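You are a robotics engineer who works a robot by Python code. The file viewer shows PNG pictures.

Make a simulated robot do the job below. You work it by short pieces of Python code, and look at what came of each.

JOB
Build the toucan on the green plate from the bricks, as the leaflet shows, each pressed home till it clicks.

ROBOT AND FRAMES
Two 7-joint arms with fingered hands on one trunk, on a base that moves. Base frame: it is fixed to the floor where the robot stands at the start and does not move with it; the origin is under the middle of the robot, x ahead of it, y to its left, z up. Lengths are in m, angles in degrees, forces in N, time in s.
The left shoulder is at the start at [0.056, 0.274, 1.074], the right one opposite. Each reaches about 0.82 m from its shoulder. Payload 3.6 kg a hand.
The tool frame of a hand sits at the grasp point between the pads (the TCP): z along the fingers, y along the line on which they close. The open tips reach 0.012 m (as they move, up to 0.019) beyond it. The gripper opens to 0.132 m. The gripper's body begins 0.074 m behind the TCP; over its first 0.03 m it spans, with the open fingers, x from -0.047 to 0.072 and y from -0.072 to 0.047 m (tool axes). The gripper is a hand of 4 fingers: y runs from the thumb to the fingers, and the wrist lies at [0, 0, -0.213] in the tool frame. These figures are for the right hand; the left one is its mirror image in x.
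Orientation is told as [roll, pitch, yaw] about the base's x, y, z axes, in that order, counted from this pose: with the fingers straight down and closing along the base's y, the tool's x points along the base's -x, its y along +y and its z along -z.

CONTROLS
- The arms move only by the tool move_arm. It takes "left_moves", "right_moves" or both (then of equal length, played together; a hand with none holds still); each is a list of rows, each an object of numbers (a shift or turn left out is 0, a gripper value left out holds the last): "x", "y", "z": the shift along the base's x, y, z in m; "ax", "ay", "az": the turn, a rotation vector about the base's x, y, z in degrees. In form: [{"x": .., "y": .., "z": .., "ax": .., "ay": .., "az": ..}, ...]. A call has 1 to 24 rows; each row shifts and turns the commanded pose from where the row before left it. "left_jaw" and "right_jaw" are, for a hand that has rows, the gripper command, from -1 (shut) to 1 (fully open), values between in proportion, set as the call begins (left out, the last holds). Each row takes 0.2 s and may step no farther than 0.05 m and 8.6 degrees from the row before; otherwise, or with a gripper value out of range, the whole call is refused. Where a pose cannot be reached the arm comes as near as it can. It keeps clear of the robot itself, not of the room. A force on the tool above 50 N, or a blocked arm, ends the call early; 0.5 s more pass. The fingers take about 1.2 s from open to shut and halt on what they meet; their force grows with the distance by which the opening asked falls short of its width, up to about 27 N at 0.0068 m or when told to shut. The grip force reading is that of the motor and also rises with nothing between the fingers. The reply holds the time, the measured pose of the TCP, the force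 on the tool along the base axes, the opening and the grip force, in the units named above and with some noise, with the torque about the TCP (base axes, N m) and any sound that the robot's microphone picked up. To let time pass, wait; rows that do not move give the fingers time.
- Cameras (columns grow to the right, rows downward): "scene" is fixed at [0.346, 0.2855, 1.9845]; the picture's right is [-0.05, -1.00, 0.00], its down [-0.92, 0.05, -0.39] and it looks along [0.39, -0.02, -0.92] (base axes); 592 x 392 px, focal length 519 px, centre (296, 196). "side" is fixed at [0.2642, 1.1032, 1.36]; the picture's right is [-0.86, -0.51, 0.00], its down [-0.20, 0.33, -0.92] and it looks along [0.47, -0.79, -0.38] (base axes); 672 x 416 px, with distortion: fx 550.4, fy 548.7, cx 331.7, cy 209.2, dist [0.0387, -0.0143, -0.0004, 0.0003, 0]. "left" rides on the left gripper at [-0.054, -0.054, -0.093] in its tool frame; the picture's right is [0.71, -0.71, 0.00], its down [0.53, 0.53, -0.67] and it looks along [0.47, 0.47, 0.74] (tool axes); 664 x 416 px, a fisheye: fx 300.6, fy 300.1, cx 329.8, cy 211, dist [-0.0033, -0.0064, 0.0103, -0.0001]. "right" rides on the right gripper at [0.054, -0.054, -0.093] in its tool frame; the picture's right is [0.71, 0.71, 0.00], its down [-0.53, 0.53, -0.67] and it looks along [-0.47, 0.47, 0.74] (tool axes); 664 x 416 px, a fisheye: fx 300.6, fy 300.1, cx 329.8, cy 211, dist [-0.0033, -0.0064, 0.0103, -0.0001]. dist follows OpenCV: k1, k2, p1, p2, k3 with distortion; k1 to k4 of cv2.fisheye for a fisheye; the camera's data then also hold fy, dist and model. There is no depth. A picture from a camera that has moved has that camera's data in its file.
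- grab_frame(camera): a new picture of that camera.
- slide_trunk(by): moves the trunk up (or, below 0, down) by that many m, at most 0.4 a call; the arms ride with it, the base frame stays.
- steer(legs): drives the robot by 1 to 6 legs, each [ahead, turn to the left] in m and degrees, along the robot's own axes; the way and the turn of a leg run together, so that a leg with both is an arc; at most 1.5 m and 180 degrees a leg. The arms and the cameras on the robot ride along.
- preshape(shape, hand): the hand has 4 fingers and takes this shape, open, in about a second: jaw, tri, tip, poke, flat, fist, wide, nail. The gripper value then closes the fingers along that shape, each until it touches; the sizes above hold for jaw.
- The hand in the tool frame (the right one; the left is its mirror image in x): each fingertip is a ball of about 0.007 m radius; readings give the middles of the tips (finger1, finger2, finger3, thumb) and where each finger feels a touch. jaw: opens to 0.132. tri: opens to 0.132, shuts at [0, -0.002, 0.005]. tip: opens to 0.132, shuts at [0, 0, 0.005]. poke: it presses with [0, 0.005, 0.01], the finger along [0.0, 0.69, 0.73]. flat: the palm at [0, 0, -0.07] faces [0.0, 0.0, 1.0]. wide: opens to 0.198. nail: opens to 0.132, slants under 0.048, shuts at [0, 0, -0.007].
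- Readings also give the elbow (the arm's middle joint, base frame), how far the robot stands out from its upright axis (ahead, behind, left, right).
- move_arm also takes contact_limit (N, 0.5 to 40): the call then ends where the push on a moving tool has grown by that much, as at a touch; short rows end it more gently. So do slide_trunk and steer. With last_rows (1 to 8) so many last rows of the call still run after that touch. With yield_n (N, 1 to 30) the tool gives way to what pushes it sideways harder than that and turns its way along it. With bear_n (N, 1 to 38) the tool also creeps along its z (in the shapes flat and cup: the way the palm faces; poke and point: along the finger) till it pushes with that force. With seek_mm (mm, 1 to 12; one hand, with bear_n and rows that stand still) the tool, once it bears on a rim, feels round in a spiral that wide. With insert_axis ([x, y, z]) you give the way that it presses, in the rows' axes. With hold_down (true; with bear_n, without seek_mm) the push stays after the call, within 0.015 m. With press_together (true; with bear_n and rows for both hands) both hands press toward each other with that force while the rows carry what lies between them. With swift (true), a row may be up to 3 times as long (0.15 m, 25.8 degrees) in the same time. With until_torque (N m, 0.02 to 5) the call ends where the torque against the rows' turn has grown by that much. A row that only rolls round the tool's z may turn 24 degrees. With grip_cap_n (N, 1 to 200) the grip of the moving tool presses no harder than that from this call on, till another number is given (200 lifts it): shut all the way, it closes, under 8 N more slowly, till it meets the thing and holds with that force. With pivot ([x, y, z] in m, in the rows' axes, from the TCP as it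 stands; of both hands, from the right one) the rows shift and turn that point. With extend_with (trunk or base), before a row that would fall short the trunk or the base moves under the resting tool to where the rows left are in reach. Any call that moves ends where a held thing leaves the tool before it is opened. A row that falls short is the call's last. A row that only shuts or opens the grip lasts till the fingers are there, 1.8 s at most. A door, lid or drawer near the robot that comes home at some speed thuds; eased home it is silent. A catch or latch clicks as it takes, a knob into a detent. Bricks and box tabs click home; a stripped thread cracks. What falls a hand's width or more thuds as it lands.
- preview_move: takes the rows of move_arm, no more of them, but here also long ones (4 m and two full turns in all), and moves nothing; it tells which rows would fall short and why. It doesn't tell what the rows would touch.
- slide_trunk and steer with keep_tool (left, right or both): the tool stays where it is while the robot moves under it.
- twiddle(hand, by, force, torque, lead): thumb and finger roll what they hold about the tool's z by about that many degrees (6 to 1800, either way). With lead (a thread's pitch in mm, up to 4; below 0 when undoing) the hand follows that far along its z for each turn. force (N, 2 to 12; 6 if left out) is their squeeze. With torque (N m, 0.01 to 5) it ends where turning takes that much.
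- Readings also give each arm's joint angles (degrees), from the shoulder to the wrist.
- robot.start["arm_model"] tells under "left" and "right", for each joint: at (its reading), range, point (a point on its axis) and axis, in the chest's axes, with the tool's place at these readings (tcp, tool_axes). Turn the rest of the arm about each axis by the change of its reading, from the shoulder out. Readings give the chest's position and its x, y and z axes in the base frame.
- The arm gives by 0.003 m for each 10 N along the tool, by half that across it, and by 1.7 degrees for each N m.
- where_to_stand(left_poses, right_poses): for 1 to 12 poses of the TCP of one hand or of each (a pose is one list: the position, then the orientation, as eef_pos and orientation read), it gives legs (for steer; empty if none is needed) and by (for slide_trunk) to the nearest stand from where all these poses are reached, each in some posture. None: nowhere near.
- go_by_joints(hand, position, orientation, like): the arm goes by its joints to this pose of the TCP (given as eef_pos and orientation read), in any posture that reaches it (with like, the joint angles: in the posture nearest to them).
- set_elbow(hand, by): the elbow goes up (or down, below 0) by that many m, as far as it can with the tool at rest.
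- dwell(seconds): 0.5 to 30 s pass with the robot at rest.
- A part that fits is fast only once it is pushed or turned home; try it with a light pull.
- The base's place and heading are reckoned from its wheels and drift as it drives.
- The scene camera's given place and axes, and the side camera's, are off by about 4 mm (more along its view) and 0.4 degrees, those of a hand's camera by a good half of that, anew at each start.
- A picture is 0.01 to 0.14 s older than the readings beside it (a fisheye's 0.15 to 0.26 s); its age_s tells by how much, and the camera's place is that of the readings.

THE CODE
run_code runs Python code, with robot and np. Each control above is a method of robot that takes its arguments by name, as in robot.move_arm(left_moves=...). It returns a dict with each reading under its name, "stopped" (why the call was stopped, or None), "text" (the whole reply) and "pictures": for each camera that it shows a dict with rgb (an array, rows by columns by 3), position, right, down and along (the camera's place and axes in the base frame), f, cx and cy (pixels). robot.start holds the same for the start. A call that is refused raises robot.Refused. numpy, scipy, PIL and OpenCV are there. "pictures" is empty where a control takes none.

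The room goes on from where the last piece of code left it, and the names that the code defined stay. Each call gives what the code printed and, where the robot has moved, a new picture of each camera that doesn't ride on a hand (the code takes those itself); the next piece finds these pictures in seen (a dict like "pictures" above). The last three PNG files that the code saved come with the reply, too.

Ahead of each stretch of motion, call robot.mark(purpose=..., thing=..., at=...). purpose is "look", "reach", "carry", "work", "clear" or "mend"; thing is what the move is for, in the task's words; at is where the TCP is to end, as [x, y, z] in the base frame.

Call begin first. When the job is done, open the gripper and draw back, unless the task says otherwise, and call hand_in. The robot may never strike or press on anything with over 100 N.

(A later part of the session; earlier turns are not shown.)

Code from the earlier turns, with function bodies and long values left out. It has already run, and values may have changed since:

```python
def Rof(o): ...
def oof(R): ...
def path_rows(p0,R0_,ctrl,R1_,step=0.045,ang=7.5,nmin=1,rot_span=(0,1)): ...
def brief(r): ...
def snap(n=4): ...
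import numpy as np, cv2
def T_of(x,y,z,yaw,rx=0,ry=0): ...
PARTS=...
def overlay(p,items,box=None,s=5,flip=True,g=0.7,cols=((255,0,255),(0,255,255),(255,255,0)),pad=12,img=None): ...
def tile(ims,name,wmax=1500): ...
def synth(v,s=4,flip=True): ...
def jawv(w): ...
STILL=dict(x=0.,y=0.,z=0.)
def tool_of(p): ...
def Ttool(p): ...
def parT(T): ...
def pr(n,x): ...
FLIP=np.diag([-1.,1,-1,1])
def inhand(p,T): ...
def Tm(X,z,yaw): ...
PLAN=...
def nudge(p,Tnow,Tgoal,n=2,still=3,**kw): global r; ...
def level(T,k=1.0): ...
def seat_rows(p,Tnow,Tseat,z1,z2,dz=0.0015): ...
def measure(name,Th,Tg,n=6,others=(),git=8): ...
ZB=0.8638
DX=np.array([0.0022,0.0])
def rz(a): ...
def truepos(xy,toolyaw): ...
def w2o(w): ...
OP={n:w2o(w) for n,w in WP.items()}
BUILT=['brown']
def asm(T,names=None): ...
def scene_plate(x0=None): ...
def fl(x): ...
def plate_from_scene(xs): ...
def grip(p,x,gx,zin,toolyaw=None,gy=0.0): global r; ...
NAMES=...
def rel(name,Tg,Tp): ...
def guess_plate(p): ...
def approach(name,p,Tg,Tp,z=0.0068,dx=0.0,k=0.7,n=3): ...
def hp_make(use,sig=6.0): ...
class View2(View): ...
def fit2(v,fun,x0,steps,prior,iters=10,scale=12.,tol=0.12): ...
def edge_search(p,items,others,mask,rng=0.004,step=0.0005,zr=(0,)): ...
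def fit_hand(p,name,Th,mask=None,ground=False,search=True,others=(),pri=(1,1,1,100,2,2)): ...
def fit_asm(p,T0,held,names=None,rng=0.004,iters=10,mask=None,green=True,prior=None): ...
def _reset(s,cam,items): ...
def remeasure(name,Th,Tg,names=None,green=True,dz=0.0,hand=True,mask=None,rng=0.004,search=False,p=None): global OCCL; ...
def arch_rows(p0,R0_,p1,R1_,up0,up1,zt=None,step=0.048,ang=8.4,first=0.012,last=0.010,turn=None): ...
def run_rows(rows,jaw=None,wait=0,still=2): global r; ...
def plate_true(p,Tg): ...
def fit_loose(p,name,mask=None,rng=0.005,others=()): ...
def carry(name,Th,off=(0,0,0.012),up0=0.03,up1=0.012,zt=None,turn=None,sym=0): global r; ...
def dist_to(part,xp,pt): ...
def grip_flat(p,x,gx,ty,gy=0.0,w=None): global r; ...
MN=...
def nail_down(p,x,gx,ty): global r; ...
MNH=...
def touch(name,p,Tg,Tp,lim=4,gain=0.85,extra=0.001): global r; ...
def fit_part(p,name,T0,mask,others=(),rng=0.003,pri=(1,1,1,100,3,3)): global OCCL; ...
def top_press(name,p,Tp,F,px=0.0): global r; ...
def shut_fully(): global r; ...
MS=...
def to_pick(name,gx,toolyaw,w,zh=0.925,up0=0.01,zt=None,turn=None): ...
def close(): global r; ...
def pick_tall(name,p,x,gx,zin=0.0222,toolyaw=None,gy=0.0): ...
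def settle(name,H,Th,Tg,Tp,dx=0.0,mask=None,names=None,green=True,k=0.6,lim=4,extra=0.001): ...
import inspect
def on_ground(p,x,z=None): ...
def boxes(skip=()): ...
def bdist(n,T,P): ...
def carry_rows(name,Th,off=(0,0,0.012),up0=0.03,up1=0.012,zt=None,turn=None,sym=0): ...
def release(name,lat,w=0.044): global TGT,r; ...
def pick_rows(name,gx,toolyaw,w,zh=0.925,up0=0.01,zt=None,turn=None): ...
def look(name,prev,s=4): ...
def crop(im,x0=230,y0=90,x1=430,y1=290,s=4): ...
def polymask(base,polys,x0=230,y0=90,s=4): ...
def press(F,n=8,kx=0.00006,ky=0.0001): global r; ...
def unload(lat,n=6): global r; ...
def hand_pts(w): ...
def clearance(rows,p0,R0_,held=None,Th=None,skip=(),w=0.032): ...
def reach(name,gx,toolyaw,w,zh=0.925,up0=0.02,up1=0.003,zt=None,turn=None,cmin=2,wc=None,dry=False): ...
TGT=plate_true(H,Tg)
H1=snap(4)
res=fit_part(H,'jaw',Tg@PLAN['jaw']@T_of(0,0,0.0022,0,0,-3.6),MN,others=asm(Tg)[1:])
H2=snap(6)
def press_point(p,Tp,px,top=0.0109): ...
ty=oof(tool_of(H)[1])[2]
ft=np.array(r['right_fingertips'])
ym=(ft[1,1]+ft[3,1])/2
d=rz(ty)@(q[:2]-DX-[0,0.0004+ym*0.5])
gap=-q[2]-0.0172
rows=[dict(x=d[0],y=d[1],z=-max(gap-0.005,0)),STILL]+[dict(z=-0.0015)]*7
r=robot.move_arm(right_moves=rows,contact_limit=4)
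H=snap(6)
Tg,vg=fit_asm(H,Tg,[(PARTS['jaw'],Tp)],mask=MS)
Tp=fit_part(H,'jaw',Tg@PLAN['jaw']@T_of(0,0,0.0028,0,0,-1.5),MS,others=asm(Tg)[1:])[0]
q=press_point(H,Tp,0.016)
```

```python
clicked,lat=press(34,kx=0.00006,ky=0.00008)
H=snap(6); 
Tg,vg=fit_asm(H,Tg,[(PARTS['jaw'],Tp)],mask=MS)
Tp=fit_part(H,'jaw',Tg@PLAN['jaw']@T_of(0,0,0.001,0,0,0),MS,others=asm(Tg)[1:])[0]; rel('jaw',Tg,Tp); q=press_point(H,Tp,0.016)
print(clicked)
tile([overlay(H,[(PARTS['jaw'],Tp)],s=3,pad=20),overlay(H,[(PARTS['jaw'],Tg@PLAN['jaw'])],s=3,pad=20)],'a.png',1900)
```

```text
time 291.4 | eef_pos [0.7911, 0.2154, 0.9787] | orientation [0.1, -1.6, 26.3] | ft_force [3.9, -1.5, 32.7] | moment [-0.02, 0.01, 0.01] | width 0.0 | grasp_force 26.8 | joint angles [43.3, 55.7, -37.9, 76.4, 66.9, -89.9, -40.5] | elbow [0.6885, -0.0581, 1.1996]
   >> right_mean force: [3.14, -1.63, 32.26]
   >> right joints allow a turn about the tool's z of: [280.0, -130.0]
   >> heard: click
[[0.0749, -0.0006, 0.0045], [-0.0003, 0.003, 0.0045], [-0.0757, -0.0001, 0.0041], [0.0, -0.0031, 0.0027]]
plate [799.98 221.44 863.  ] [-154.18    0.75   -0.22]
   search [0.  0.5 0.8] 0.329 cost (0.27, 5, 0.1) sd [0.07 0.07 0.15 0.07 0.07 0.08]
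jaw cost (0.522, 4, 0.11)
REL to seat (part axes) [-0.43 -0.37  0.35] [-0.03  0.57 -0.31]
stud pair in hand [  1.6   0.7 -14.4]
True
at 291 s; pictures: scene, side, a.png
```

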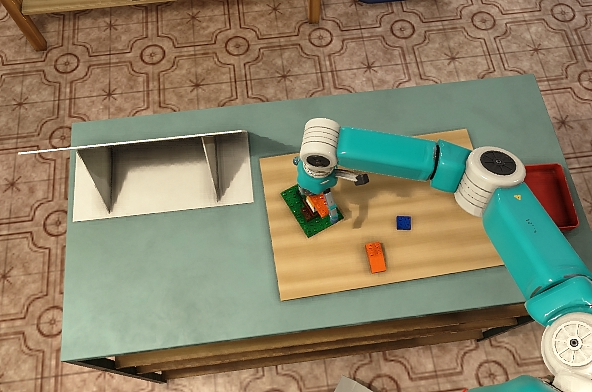

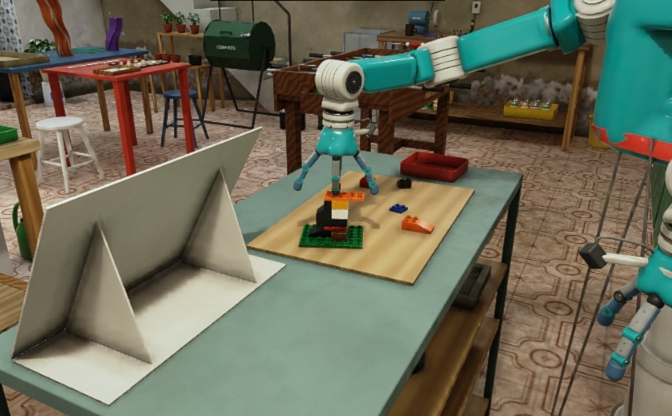

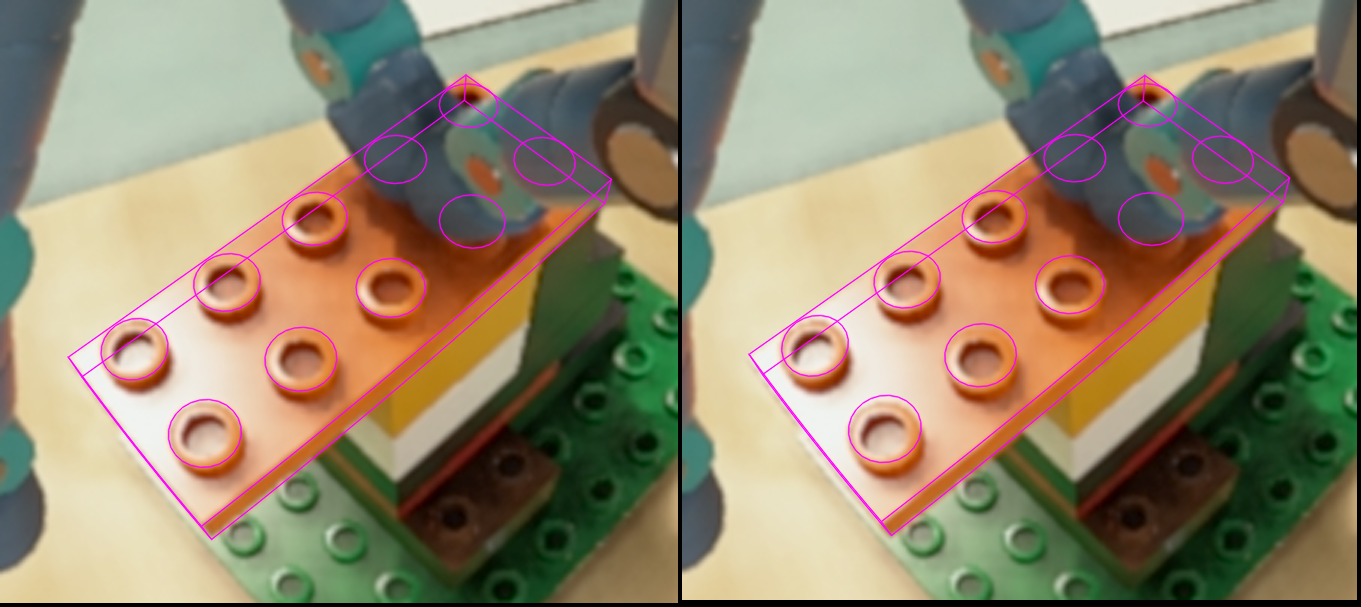

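```python
def lift_off(name,lat,F):
    global r,TGT
    TGT=plate_true(H,Tg); BUILT.append(name); print(parT(TGT))
    p=np.array(r['right_eef_pos']); u=0.00062*F
    robot.mark(purpose='clear',thing=NAMES[name],at=list(map(float,p+[0,0,0.022])))
    r=robot.move_arm(right_moves=[dict(x=lat[0]/3,y=lat[1]/3,z=u/3)]*3+[dict(z=0.010),dict(z=0.012)]); brief(r)
    return r['stopped'] is None and abs(r['right_ft_force'][2])<2
OP['blue'][2]=-8.1
if lift_off('jaw',lat,33):
    robot.mark(purpose='reach',thing=NAMES['blue'],at=[0.7394,0.0137,0.868])
    r=robot.preshape(shape='nail',hand='right'); brief(r)
    ok=reach('blue',0,-8.1,0.042,up0=0.003,up1=0.02,zt=1.005,cmin=8,wc=0.10)
    if ok:
        H=snap(6); x,v=fit_loose(H,'blue',mask=MN); x=on_ground(H,x); pr('blue',x)
        tile([H['rgb'],synth(v,2),overlay(H,[(PARTS['blue'],T_of(*x))],s=4,pad=25)],'a.png',1900)
```

```text
[   0.798     0.2205    0.8638 -154.1776    0.        0.    ]
time 292.7 | eef_pos [0.7932, 0.2165, 1.0005] | orientation [-0.5, -0.3, 26.2] | ft_force [-0.1, -0.6, -0.5] | moment [0.03, 0.01, 0.01] | width 0.0 | grasp_force 26.9 | joint angles [45.3, 56.7, -37.4, 77.2, 68.5, -93.6, -40.1] | elbow [0.6921, -0.058, 1.2081]
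   >> right joints allow a turn about the tool's z of: [230.0, -130.0]
time 293.6 | eef_pos [0.7932, 0.2166, 1.0003] | orientation [-0.5, -0.3, 26.2] | ft_force [0.2, 0.6, 0.8] | moment [-0.01, 0.0, 0.02] | width 0.1317 | grasp_force 0.0 | joint angles [45.3, 56.7, -37.4, 77.1, 68.5, -93.6, -40.1] | elbow [0.6921, -0.058, 1.2081]
near: {('hand', 'jaw'): (18.0, 2, 10)} of 7
9 rows
time 295.9 | eef_pos [0.7343, 0.013, 0.9271] | orientation [0.3, 0.0, -8.1] | ft_force [0.2, -0.6, 0.3] | moment [-0.01, 0.0, 0.0] | width 0.0389 | grasp_force 0.1 | joint angles [0.0, 78.4, -21.1, 109.4, 71.4, -74.1, -2.2] | elbow [0.6597, -0.252, 1.2284]
   >> right_mean force: [-0.07, -0.37, -0.16]
   >> right joints allow a turn about the tool's z of: [200.0, -170.0]
blue [742.3   14.07 863.12] [-7.51]
(0.34, 4, 0.07) 0.435 vs guess [0.7 0.7] 0.6
blue [741.98  13.86 863.8 ] [-7.51]
at 296 s; pictures: scene, side, a.png
```

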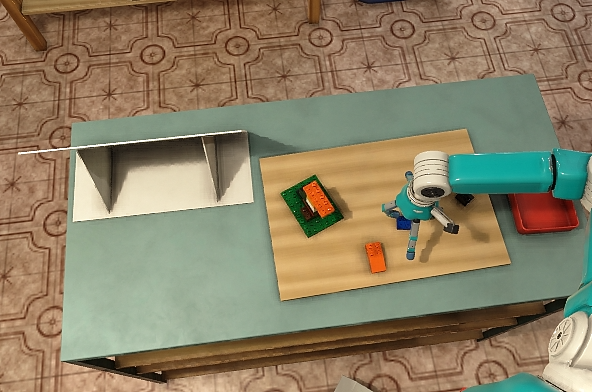

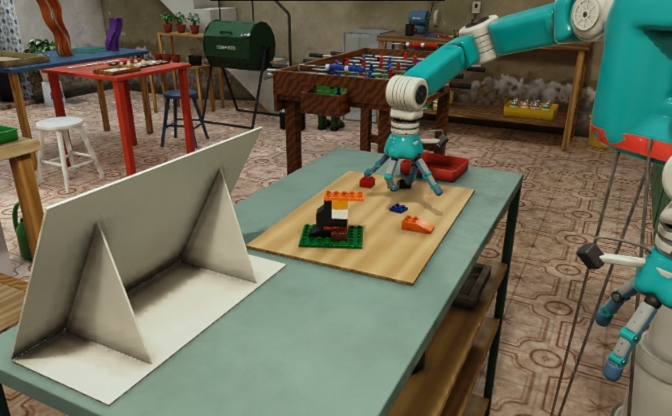

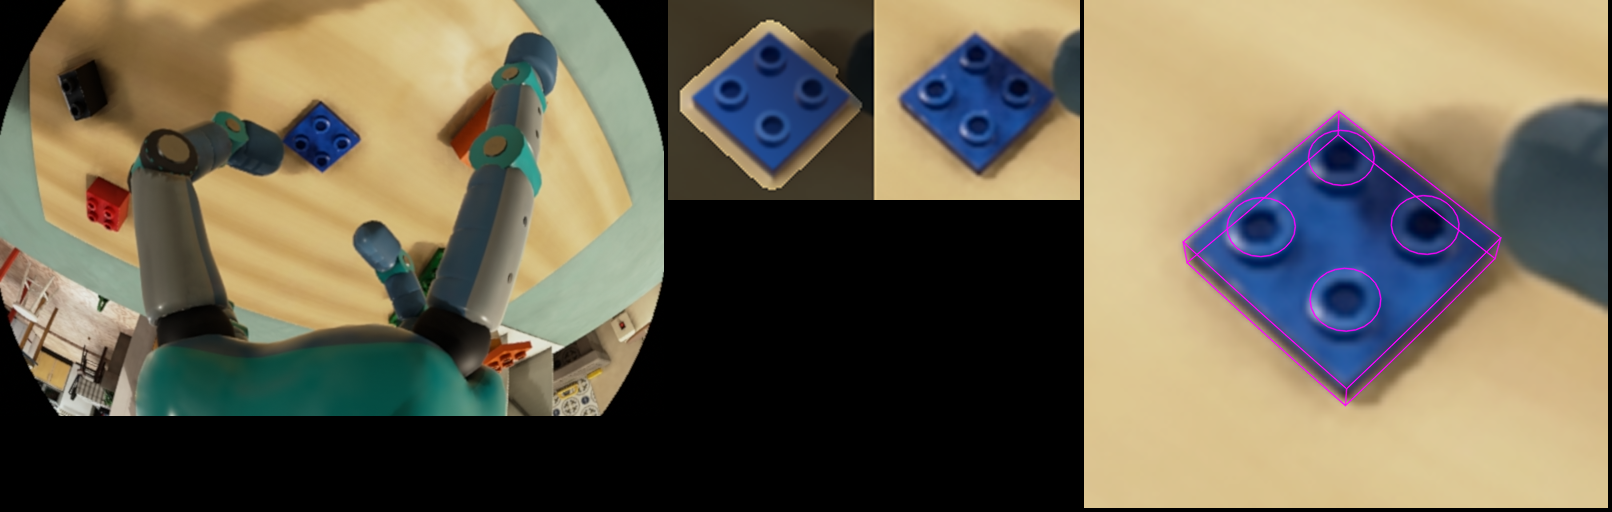

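```python
ty=x[3]; g=x[:2]-rz(ty)@(DX+[0,0.0004]); p0,R_0=tool_of(H)
rows=path_rows(p0,R_0,[[g[0],g[1],p0[2]-0.012],[g[0],g[1],ZB+0.019]],Rof([0,0,ty]),step=0.014)
r=robot.move_arm(right_moves=rows+[STILL]*2); brief(r); print(r['right_fingertips'])
H1=snap(4); x1,v=fit_loose(H1,'blue',mask=MN)
Th=inhand(H1,T_of(*x1)); xi=parT(Th); pr('in hand',xi)
tile([H1['rgb'],overlay(H1,[(PARTS['blue'],T_of(*x1))],s=3,pad=25)],'a.png',1900)
e=xi[:2]-(DX+[0,0.0003]); d=rz(ty)@e; print('corr',d)
if np.linalg.norm(e)<0.006 and r['right_width']>0.038:
    r=robot.move_arm(right_moves=[dict(x=d[0],y=d[1],z=-0.003)]+[dict(z=-0.002)]*10,contact_limit=3); brief(r); print(r['right_fingertips'])
    H1=snap(4); x1,v=fit_loose(H1,'blue',mask=MN)
    Th=inhand(H1,T_of(*x1)); xi=parT(Th); pr('in hand',xi)
    tile([H1['rgb'],overlay(H1,[(PARTS['blue'],T_of(*x1))],s=3,pad=25)],'a.png',1900)
```

```text
time 297.5 | eef_pos [0.7408, 0.0117, 0.8828] | orientation [0.3, 0.1, -7.6] | ft_force [-0.2, -0.2, -0.5] | moment [0.0, 0.02, 0.01] | width 0.0414 | grasp_force 0.1 | joint angles [1.1, 73.1, -25.2, 103.1, 66.9, -71.3, -5.7] | elbow [0.6523, -0.2457, 1.2011]
   >> right_mean force: [0.24, -0.02, -0.36]
   >> right joints allow a turn about the tool's z of: [300.0, -170.0]
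[[0.0933, 0.0003, -0.008], [-0.0001, 0.0279, -0.0064], [-0.0938, -0.0003, -0.0078], [-0.0001, -0.0282, -0.0069]]
blue [742.7   13.81 862.59] [-7.53]
(0.35, 6, 0.12) 0.408 vs guess [1.1 0.4] 0.6
in hand [  1.23   1.59 -19.49] [-0.04 -0.16  0.03]
corr [-0.0008  0.0014]
time 300.0 | eef_pos [0.74, 0.0127, 0.8661] | orientation [0.3, 0.1, -7.6] | ft_force [-0.5, 0.7, 2.0] | moment [-0.01, -0.01, -0.01] | width 0.0418 | grasp_force 0.1 | joint angles [1.7, 71.1, -26.6, 101.1, 65.3, -70.4, -6.2] | elbow [0.6499, -0.2405, 1.1902]
   >> right_touch: [-, [0.0008, 0.024, 0.0002], -, [0.0001, -0.0272, -0.0011]]
   >> right joints allow a turn about the tool's z of: [300.0, -170.0]
   >> stopped in row 10 (right hand): the force on the tool changed by as much as was asked; the commanded pose now lies on the row's line, as far along as the tool got
[[0.0943, 0.0005, -0.0084], [-0.0001, 0.0279, -0.0064], [-0.0938, -0.0003, -0.0078], [0.0002, -0.0272, -0.0065]]
blue [744.67  13.46 863.45] [-7.64]
(0.341, 5, 0.07) 0.4 vs guess [3.1 0.1] 0.5
in hand [ 2.38  0.36 -4.31] [ 0.   -0.22 -0.05]
at 300 s; pictures: scene, side, a.png
```

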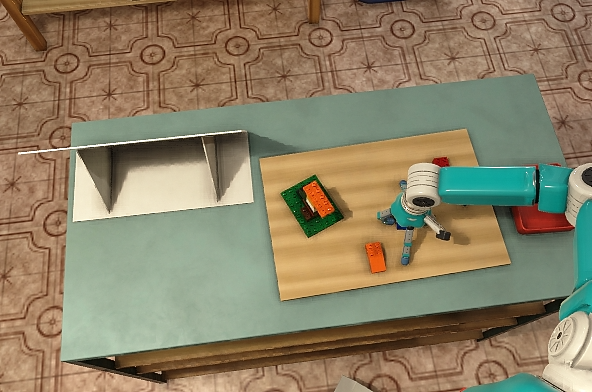

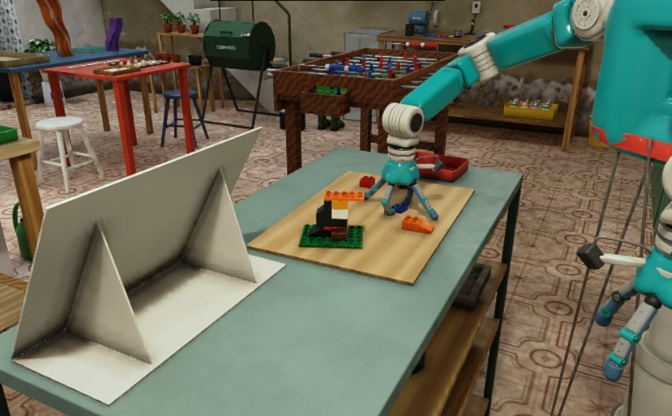

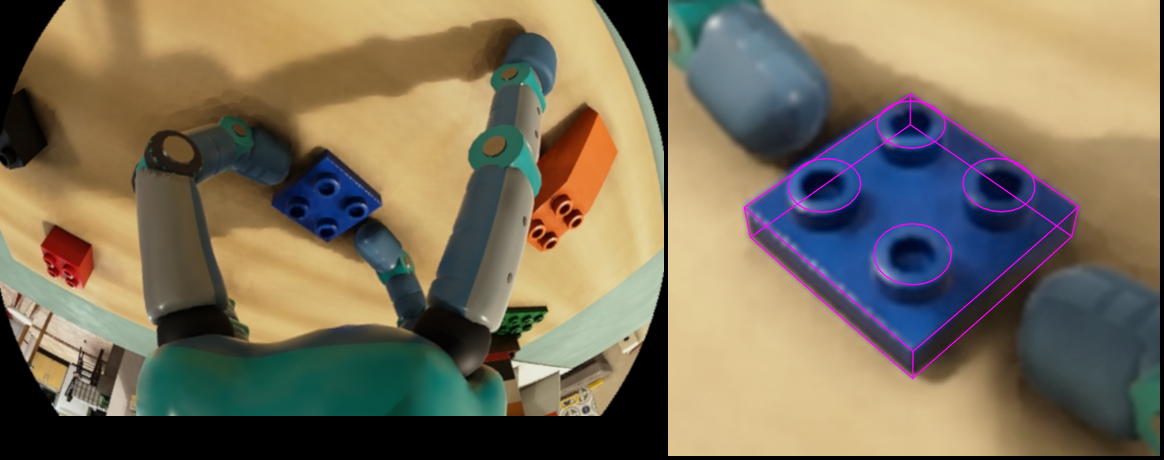

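```python
r=robot.move_arm(right_moves=[STILL]*8,right_jaw=-1,grip_cap_n=5,bear_n=3); brief(r); print(r['right_fingertips'])
if 0.02<r['right_width']<0.036 and r['right_grasp_force']>3:
    robot.mark(purpose='carry',thing=NAMES['blue'],at=[0.798,0.2205,0.969])
    r=robot.move_arm(right_moves=[dict(z=0.004),dict(z=0.007),dict(z=0.008),dict(z=0.008)]); brief(r); print(r['right_fingertips'])
    Hg=snap(6); Th,v=fit_hand(Hg,'blue',T_of(0.0024,0.0003,-0.007,0),mask=MNH,ground=False)
    tile([Hg['rgb'],synth(v,2),overlay(Hg,[(PARTS['blue'],Ttool(Hg)@FLIP@Th)],s=3,pad=25)],'b.png',1900)
    xi=parT(Th)
    kw=dict(off=(0,0,0.0125),up0=0.07,up1=0.008,zt=1.005)
    c=carry_rows('blue',Th,**kw)
    if 0.02<r['right_width']<0.036 and abs(xi[2]+0.007)<0.002 and abs(xi[4])<5 and abs(xi[5])<8 and c>1:
        ok=carry('blue',Th,**kw)
        H=snap(6); H,Th,Tg,Tp=remeasure('blue',Th,guess_plate(H),p=H,mask=MNH)
        tile([H['rgb'],overlay(H,[(PARTS['green'],Tg),(PARTS['jaw'],Tg@PLAN['jaw']),(PARTS['blue'],Tp)],s=3,pad=10)],'a.png',1900)
```

```text
time 301.7 | eef_pos [0.7395, 0.0135, 0.8685] | orientation [0.3, 0.0, -7.6] | ft_force [-0.2, -0.8, 5.1] | moment [0.0, -0.02, 0.03] | width 0.0282 | grasp_force 4.9 | joint angles [1.5, 71.2, -26.5, 101.3, 65.2, -70.4, -6.1] | elbow [0.6529, -0.2468, 1.1894]
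   >> right_mean force: [0.12, -0.43, 3.01]
   >> right_touch: [[0.0907, 0.0, 0.0003], [-0.0002, 0.015, -0.006], [-0.0913, 0.0004, 0.0013], [0.0, -0.0173, -0.0054]]
   >> right joints allow a turn about the tool's z of: [300.0, -170.0]
[[0.0911, -0.0007, -0.0052], [-0.0003, 0.0203, -0.0068], [-0.0911, 0.0006, -0.0049], [0.0002, -0.0212, -0.0065]]
time 303.0 | eef_pos [0.7396, 0.0118, 0.8932] | orientation [0.2, 0.1, -7.6] | ft_force [-0.1, -0.7, 0.2] | moment [-0.01, -0.03, 0.03] | width 0.0266 | grasp_force 4.8 | joint angles [0.9, 74.4, -24.3, 104.7, 67.9, -72.0, -4.8] | elbow [0.6526, -0.2482, 1.2033]
   >> right_touch: [-, [0.0006, 0.0146, -0.0013], -, [-0.0002, -0.0157, -0.0009]]
   >> right joints allow a turn about the tool's z of: [220.0, -170.0]
[[0.0824, 0.0004, 0.0013], [-0.0004, 0.0184, -0.0067], [-0.0841, -0.0006, -0.0003], [-0.0001, -0.0197, -0.0077]]
in hand [ 2.27  0.37 -8.49] [-0.29 -0.87 -0.08]
   cost (0.363, 7, 0.04) sd [0.11 0.11 0.16 0.19 0.23 0.23]
to [0.7981 0.2201 0.9808] 26.110733859607254
near: {('hand', 'jaw'): (2.8, 8, 10), ('hand', 'yellow'): (8.5, 8, 10), ('held', 'jaw'): (8.8, 8), ('hand', 'neck'): (8.5, 8, 10), ('held', 'yellow'): (15.2, 8), ('held', 'neck'): (15.2, 8)} of 9
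to [0.7981 0.2201 0.9808] 26.110733859607254
12 rows
time 305.5 | eef_pos [0.7974, 0.223, 0.9823] | orientation [-0.3, -0.3, 26.1] | ft_force [0.6, -0.8, -0.7] | moment [0.01, 0.02, 0.02] | width 0.0259 | grasp_force 5.1 | joint angles [45.6, 54.5, -38.3, 72.9, 67.4, -91.6, -42.1] | elbow [0.6914, -0.0484, 1.1998]
   >> right_mean force: [0.14, -0.49, 0.06]
   >> right_touch: [-, [-0.0002, 0.0152, -0.0006], -, [0.0, -0.0169, -0.001]]
   >> right joints allow a turn about the tool's z of: [240.0, -130.0]
plate [802.   221.01 864.71] [-154.12    0.45   -0.  ]
   search [2.  0.  1.5] 0.318 cost (0.376, 5, 0.05) sd [0.03 0.05 0.1  0.05 0.06 0.05]
in hand [ 2.32  0.05 -8.82] [-0.51  0.37 -0.24]
   cost (0.472, 6, 0.04) sd [0.16 0.18 0.25 0.26 0.34 0.31]
REL to seat (part axes) [ 0.72  2.8  13.61] [-0.29  0.38 -0.37]
at 306 s; pictures: scene, side, b.png, a.png
```

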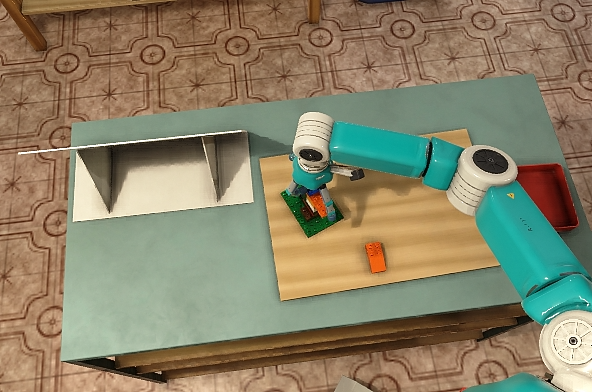

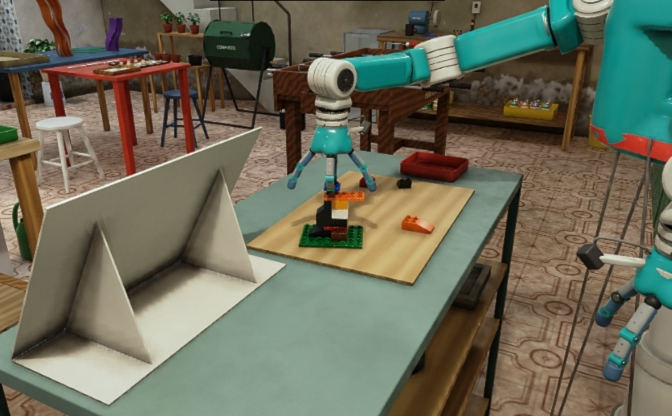

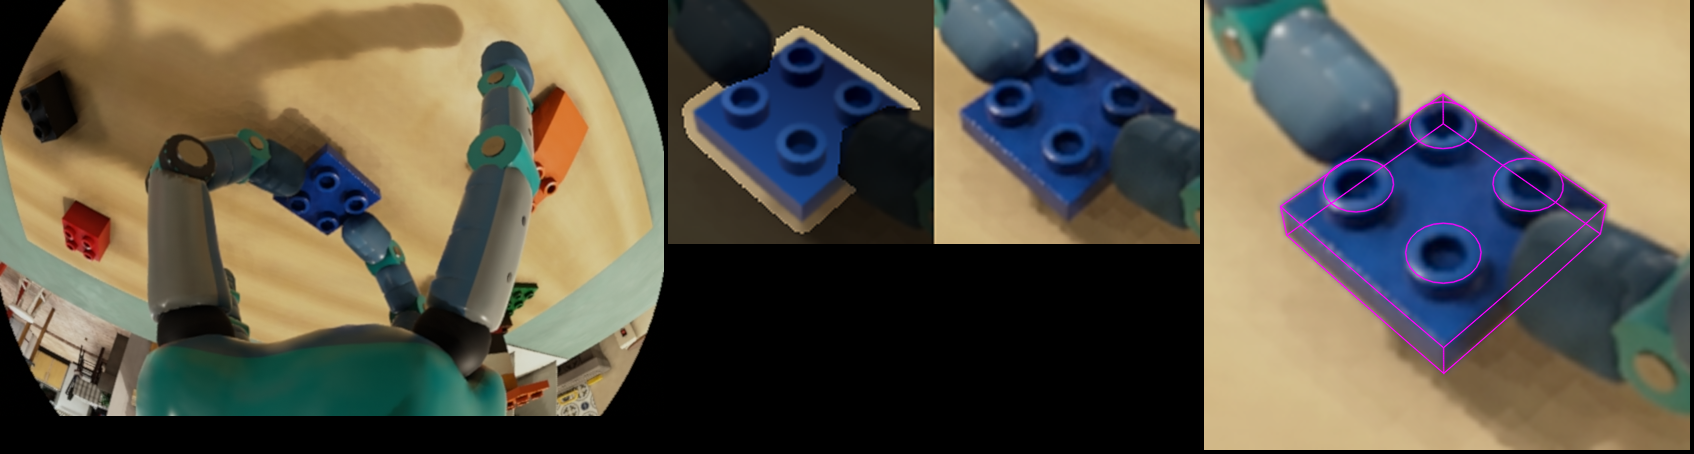

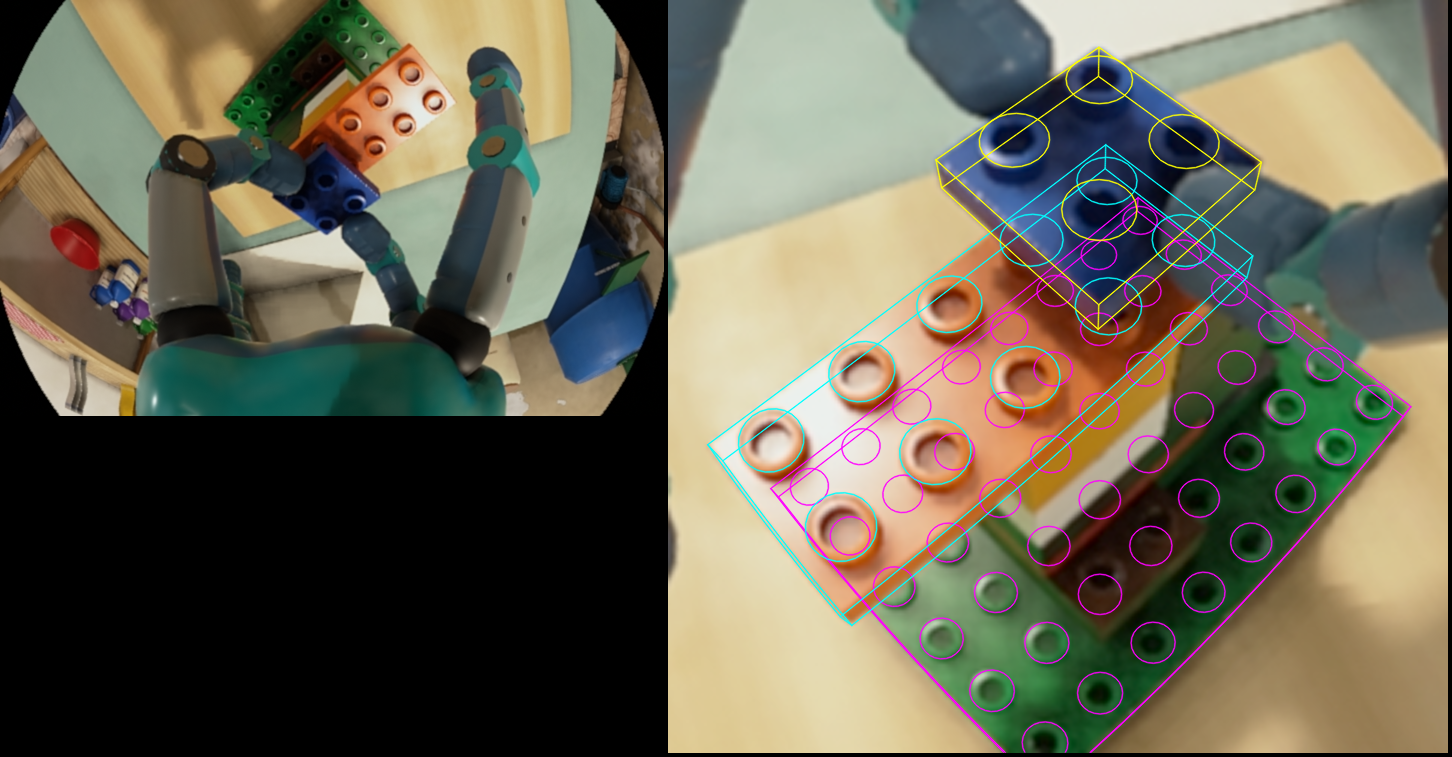

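```python
approach('blue',H,Tg,Tp,z=0.0068,k=0.0,n=2)
H,Th,Tg,Tp=remeasure('blue',Th,Tg,mask=MNH)
x=parT(np.linalg.inv(Tg@PLAN['blue'])@Tp)
if np.hypot(x[0],x[1])<0.003 and abs(x[3])<2:
    touch('blue',H,Tg,Tp,lim=3,extra=0.002)
    H,Th,Tg,Tp=remeasure('blue',Th,Tg,mask=MNH,dz=0.0006,search=True)
look('blue',['jaw'],s=3)
```

```text
shift [ 0.6  -2.89 -6.78] turn [-0.    0.    0.29]
time 306.6 | eef_pos [0.7985, 0.2183, 0.9753] | orientation [-0.3, -0.1, 26.6] | ft_force [-0.4, 0.0, 0.8] | moment [0.0, 0.0, 0.02] | width 0.0259 | grasp_force 5.2 | joint angles [44.7, 54.6, -38.4, 72.9, 67.3, -90.8, -42.9] | elbow [0.6906, -0.0508, 1.1989]
   >> right_mean force: [-0.42, -0.27, 0.14]
   >> right_touch: [-, [-0.0004, 0.0148, -0.0007], -, [0.0001, -0.0167, -0.0004]]
   >> right joints allow a turn about the tool's z of: [280.0, -130.0]
plate [800.21 219.73 864.21] [-154.18    0.41   -0.05]
   search [-2.  -1.5  0. ] 0.339 cost (0.36, 5, 0.02) sd [0.03 0.05 0.09 0.05 0.05 0.05]
in hand [ 2.31  0.07 -8.81] [-0.23  0.64 -0.41]
   cost (0.493, 6, 0.08) sd [0.17 0.18 0.25 0.28 0.38 0.33]
REL to seat (part axes) [-0.26 -1.27  6.24] [ 0.56  0.65 -0.49]
correction [-0.28  1.09 -0.44] -0.56
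time 308.7 | eef_pos [0.7986, 0.2191, 0.9714] | orientation [-0.2, -0.2, 26.1] | ft_force [-0.1, 0.7, 1.9] | moment [-0.01, 0.02, -0.01] | width 0.0264 | grasp_force 4.3 | joint angles [44.7, 54.1, -38.5, 72.1, 67.0, -90.4, -42.7] | elbow [0.691, -0.05, 1.195]
   >> right_touch: [-, [-0.0002, 0.0152, -0.0013], -, [-0.0001, -0.0162, -0.001]]
   >> right joints allow a turn about the tool's z of: [280.0, -130.0]
   >> stopped in row 8 (right hand): the force on the tool changed by as much as was asked; the commanded pose now lies on the row's line, as far along as the tool got
plate [800.65 219.28 863.69] [-154.31    0.4    -0.03]
   search [ 0.5  0.  -1.5] 0.336 cost (0.365, 5, 0.04) sd [0.03 0.05 0.09 0.05 0.05 0.05]
in hand [ 1.65 -0.51 -7.81] [-0.29  0.52  0.28]
   cost (0.524, 4, 0.07) sd [0.14 0.15 0.21 0.25 0.36 0.27]
REL to seat (part axes) [-0.27 -0.96  3.68] [0.08 0.58 0.25]
at 309 s; pictures: scene, side, a.png
```

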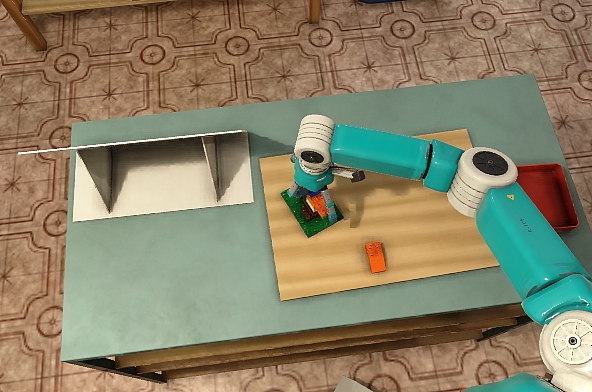

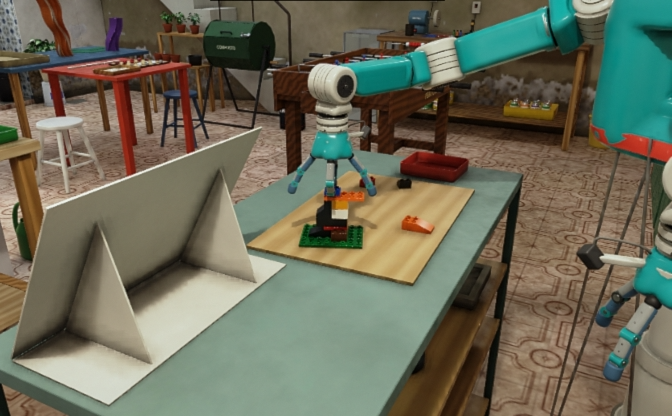

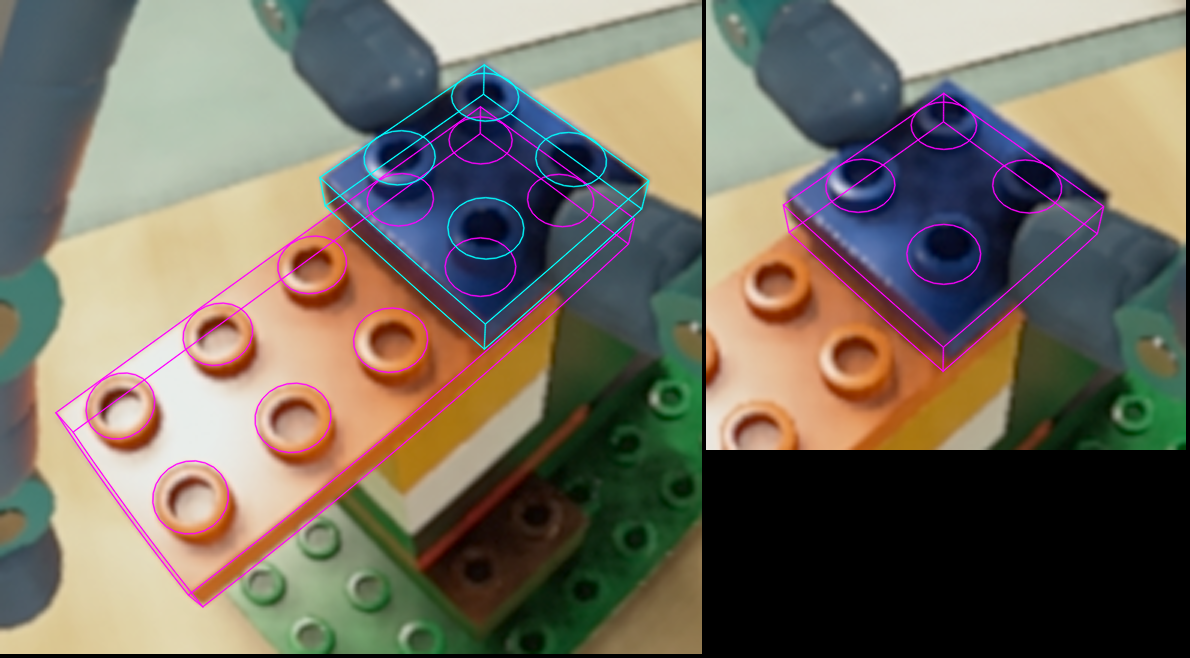

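```python
TGT=plate_true(H,Tg); print(parT(TGT))
robot.mark(purpose='reach',thing=NAMES['blue'],at=[0.7986,0.2196,0.988])
r=robot.move_arm(right_moves=[STILL]*3,right_jaw=jawv(0.042)); brief(r)
if r['right_width']>0.037:
    r=robot.move_arm(right_moves=[dict(z=0.005),dict(z=0.010),dict(z=0.009,y=0.0005),dict(z=0.004)],right_jaw=jawv(0.046),grip_cap_n=200); brief(r)
    H=snap(6)
    Tg,vg=fit_asm(H,Tg,[(PARTS['blue'],Tp)],mask=MN)
    Tp=fit_part(H,'blue',Tg@PLAN['blue']@T_of(0,0,0.003,0),MN,others=asm(Tg)[1:])[0]; x=rel('blue',Tg,Tp); q=press_point(H,Tp,0.0)
    tile([H['rgb'],overlay(H,[(PARTS['blue'],Tp)],s=3,pad=20)],'a.png',1900)
    if np.hypot(x[0],x[1])<0.0018 and x[2]<0.0045:
        r=robot.preshape(shape='tip',hand='right'); brief(r)
        r=robot.move_arm(right_moves=[STILL],right_jaw=jawv(0.001)); brief(r); print(r['right_fingertips'])
```

```text
[   0.7987    0.2183    0.8638 -154.3131    0.        0.    ]
time 310.3 | eef_pos [0.7982, 0.2189, 0.9699] | orientation [-0.2, -0.2, 26.1] | ft_force [0.4, 0.6, -0.5] | moment [0.02, -0.01, 0.01] | width 0.0413 | grasp_force 0.0 | joint angles [44.7, 54.1, -38.5, 72.1, 66.9, -90.3, -42.8] | elbow [0.691, -0.05, 1.195]
   >> right_mean force: [-0.02, 0.02, 0.68]
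   >> right joints allow a turn about the tool's z of: [280.0, -130.0]
time 311.5 | eef_pos [0.7995, 0.2201, 0.999] | orientation [-0.4, -0.1, 26.0] | ft_force [-0.7, -0.3, -0.3] | moment [0.0, -0.02, 0.04] | width 0.0475 | grasp_force 0.0 | joint angles [46.2, 55.7, -37.4, 74.2, 68.3, -93.5, -41.7] | elbow [0.6917, -0.0514, 1.2075]
   >> right joints allow a turn about the tool's z of: [230.0, -130.0]
plate [799.88 219.28 867.02] [-154.18    0.29   -0.04]
   search [-0.5  0.5  1.5] 0.314 cost (0.319, 6, 0.05) sd [0.04 0.05 0.11 0.06 0.06 0.06]
blue cost (0.486, 7, 0.11)
REL to seat (part axes) [-1.08 -2.56  5.02] [-0.23 -0.69  1.7 ]
stud pair in hand [  0.2  -2.3 -20.4]
at 311 s; pictures: scene, side, a.png
```

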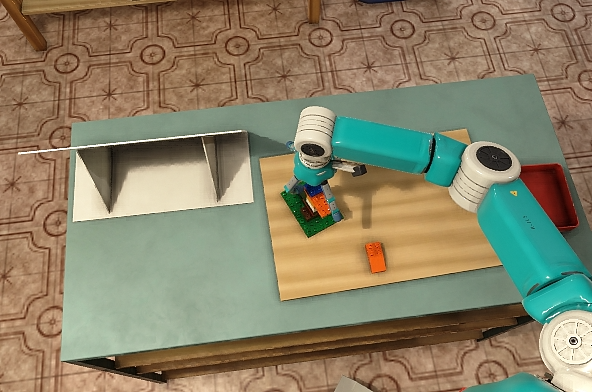

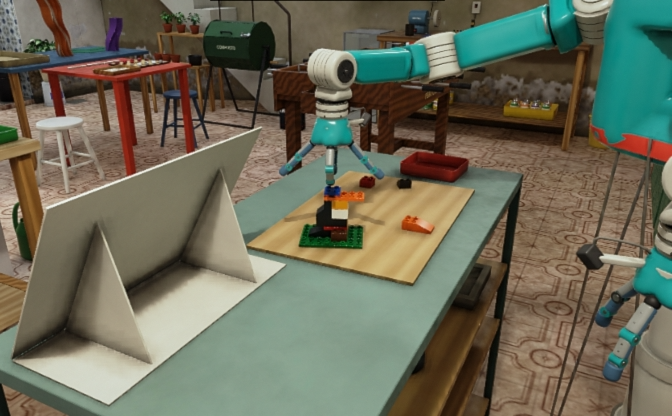

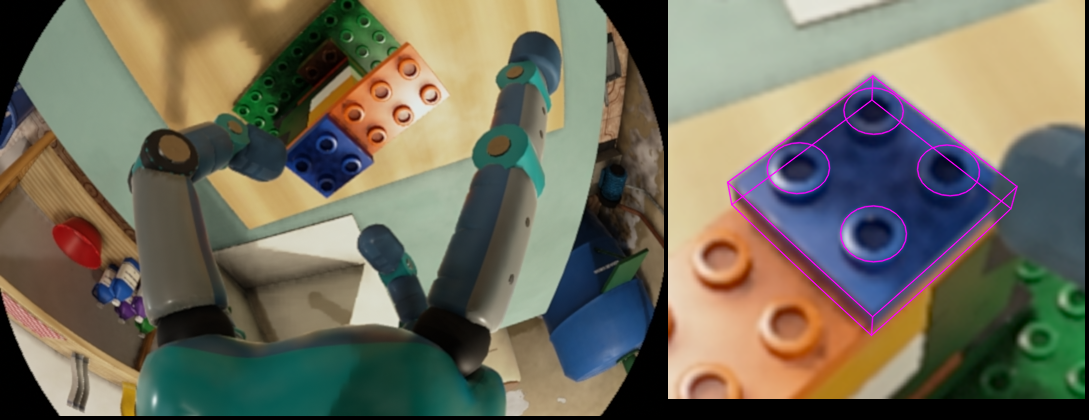

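```python
H=snap(10)
Tg,vg=fit_asm(H,Tg,[(PARTS['blue'],Tp)],mask=MN)
Tj=fit_part(H,'jaw',Tg@PLAN['jaw'],MN,others=asm(Tg)[1:-1]+[(PARTS['blue'],Tp)])[0]; rel('jaw',Tg,Tj)
Tp=fit_part(H,'blue',Tg@PLAN['blue']@T_of(0,0,0.003,0),MN,others=asm(Tg)[1:])[0]; x=rel('blue',Tg,Tp)
Tg2=Tj@np.linalg.inv(PLAN['jaw']); rel('blue',Tg2,Tp)
im=cv2.resize(H['rgb'][40:210,270:460][::-1,::-1],None,fx=6,fy=6,interpolation=cv2.INTER_CUBIC)
im=(255*(im/255.)**0.7).astype(np.uint8)
tile([im],'b.png',1900)
tile([overlay(H,[(PARTS['jaw'],Tg@PLAN['jaw']),(PARTS['blue'],Tg@PLAN['blue']@T_of(0,0,0.0032,0))],s=6,pad=5)],'a.png',1900)
```

```text
plate [799.84 219.24 867.14] [-154.11    0.31   -0.06]
   search [0.  0.  0.8] 0.324 cost (0.317, 6, 0.07) sd [0.03 0.05 0.11 0.06 0.06 0.06]
jaw cost (0.389, 6, 0.04)
REL to seat (part axes) [-0.04  0.    0.11] [0.03 0.45 0.16]
blue cost (0.487, 10, 0.1)
REL to seat (part axes) [-1.19 -2.65  5.1 ] [-0.29 -0.67  1.81]
REL to seat (part axes) [-1.18 -2.57  5.08] [-0.33 -1.11  1.65]
at 311 s; pictures: b.png, a.png
```

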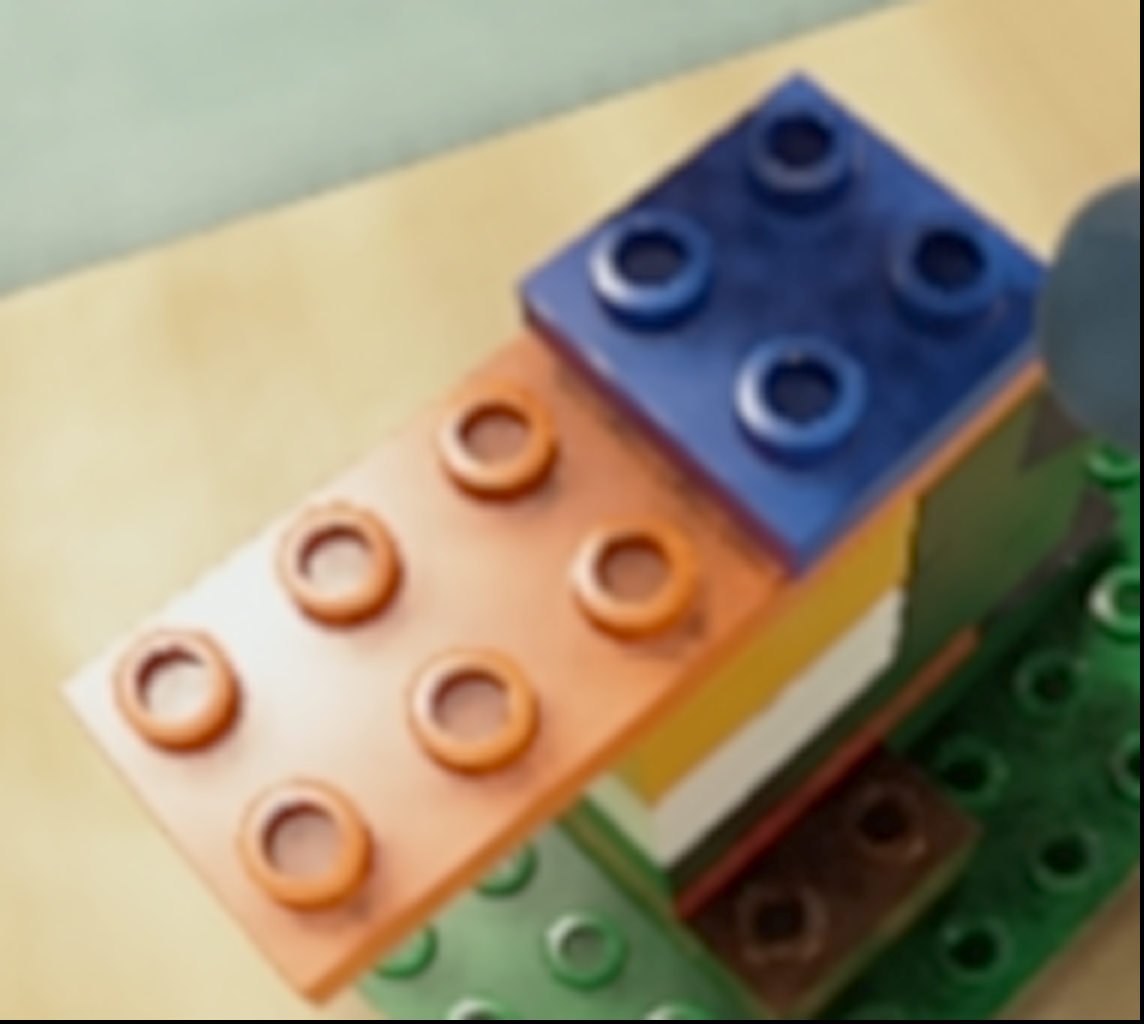

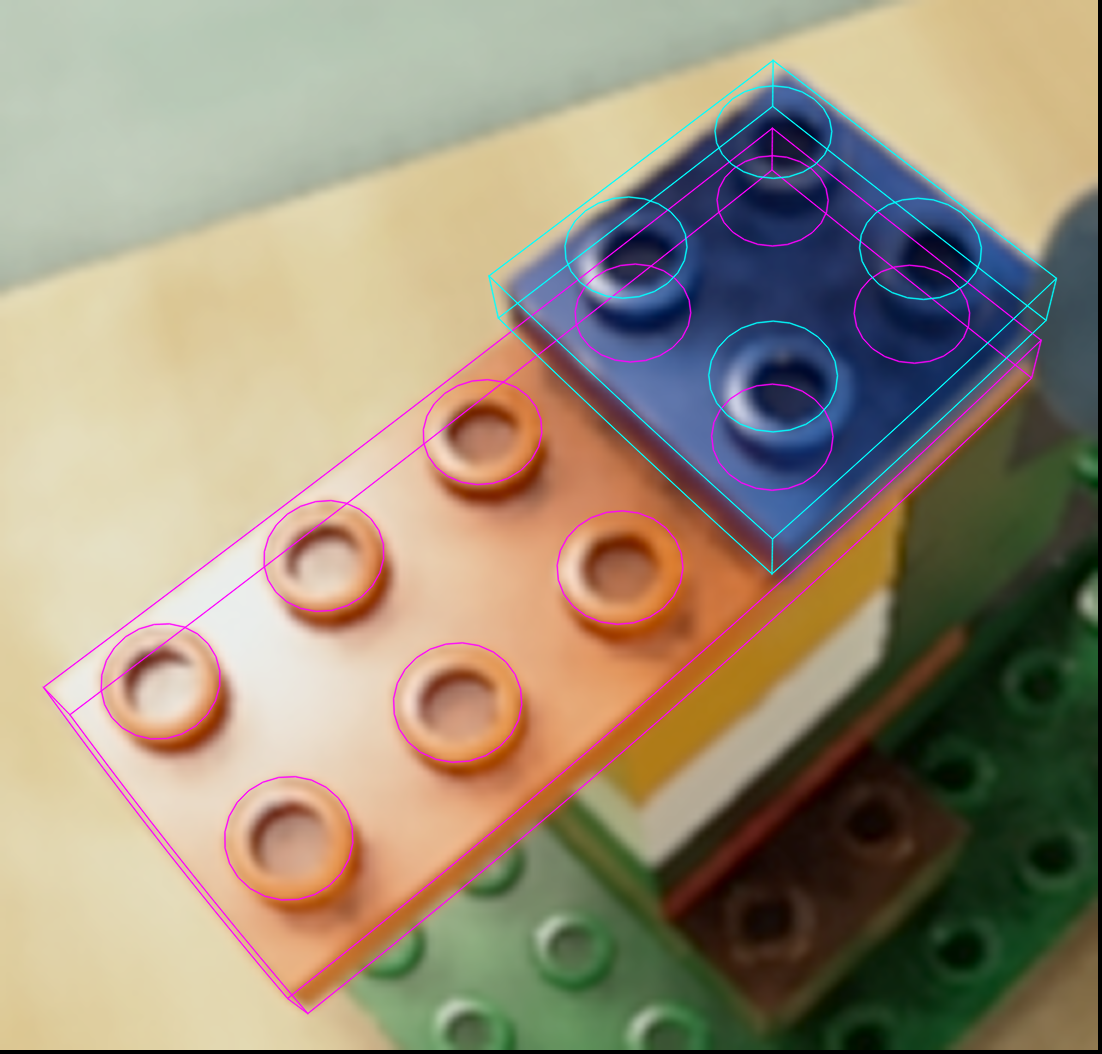

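```python
Tp=Tg@PLAN['blue']@T_of(-0.0005,-0.0018,0.0038,0); q=press_point(H,Tp,0.0); ty=oof(tool_of(H)[1])[2]
r=robot.preshape(shape='tip',hand='right'); brief(r)
r=robot.move_arm(right_moves=[STILL],right_jaw=jawv(0.001)); brief(r); print(r['right_fingertips'])
if r['right_width']>0.004: ok=shut_fully()
ft=np.array(r['right_fingertips']); ym=(ft[1,1]+ft[3,1])/2
d=rz(ty)@(q[:2]-DX-[0,0.0002+ym*0.5]); gap=-q[2]-0.0150; print('shift',d,'gap',gap)
if r['right_width']<0.004:
    robot.mark(purpose='work',thing=NAMES['blue'],at=list(map(float,np.array(r['right_eef_pos'])+[d[0],d[1],-gap-0.003])))
    rows=[dict(x=d[0],y=d[1],z=-max(gap-0.005,0)),STILL]+[dict(z=-0.0015)]*8
    r=robot.move_arm(right_moves=rows,contact_limit=3,right_jaw=-1); brief(r); print(r['right_fingertips'])
    H=snap(8)
    Tg,vg=fit_asm(H,Tg,[(PARTS['blue'],Tp)],mask=MS)
    Tp=fit_part(H,'blue',Tg@PLAN['blue']@T_of(-0.0003,-0.001,0.0035,0),MS,others=asm(Tg)[1:],pri=(1,1,0.0005,2,1,1))[0]; x=rel('blue',Tg,Tp); q=press_point(H,Tp,0.0)
    tile([overlay(H,[(PARTS['jaw'],Tg@PLAN['jaw']),(PARTS['blue'],Tg@PLAN['blue']@T_of(0,0,0.0032,0))],s=5,pad=5),overlay(H,[(PARTS['blue'],Tp)],s=5,pad=20)],'a.png',1900)
```

```text
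stud pair in hand [  0.4  -1.6 -21.5]
time 312.4 | eef_pos [0.7993, 0.2206, 0.9987] | orientation [-0.4, -0.1, 26.1] | ft_force [0.3, 0.0, 0.2] | moment [0.0, -0.02, 0.0] | width 0.1273 | grasp_force 0.1 | joint angles [46.2, 55.7, -37.4, 74.1, 68.3, -93.4, -41.8] | elbow [0.6922, -0.0526, 1.2079]
time 317.5 | eef_pos [0.7993, 0.2206, 0.9987] | orientation [-0.4, -0.1, 26.1] | ft_force [0.4, -0.6, 0.2] | moment [-0.03, 0.04, 0.03] | width 0.0 | grasp_force 27.3 | joint angles [46.2, 55.7, -37.4, 74.1, 68.3, -93.4, -41.8] | elbow [0.6922, -0.0526, 1.2079]
   >> right_mean force: [-0.07, 0.15, -0.02]
   >> right joints allow a turn about the tool's z of: [230.0, -130.0]
[[0.0942, -0.0004, -0.0065], [0.0003, 0.0033, 0.0048], [-0.0952, 0.0003, -0.0081], [-0.0002, -0.0047, 0.0051]]
shift [-0.0009 -0.0021] gap 0.006514445466032588
time 320.1 | eef_pos [0.7976, 0.2172, 0.9883] | orientation [-0.4, -0.1, 26.1] | ft_force [-0.6, 0.7, 2.8] | moment [0.01, -0.02, 0.01] | width 0.0 | grasp_force 27.2 | joint angles [45.2, 55.4, -37.6, 74.1, 67.9, -92.3, -42.0] | elbow [0.6891, -0.0554, 1.2023]
   >> right joints allow a turn about the tool's z of: [240.0, -130.0]
   >> stopped in row 10 (right hand): the force on the tool changed by as much as was asked; the commanded pose now lies on the row's line, as far along as the tool got
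[[0.0745, -0.0003, 0.0044], [-0.0002, 0.0033, 0.0054], [-0.0747, -0.0004, 0.0041], [-0.0002, -0.0051, 0.0042]]
plate [799.91 219.78 865.12] [-154.11    0.25   -0.13]
   search [ 0.   0.5 -1.5] 0.321 cost (0.338, 5, 0.08) sd [0.03 0.05 0.1  0.05 0.05 0.05]
blue cost (0.556, 7, 0.09)
REL to seat (part axes) [-1.15 -2.69  5.16] [-0.7  -0.77  0.38]
stud pair in hand [  2.1  -0.7 -12.3]
at 320 s; pictures: scene, side, a.png
```

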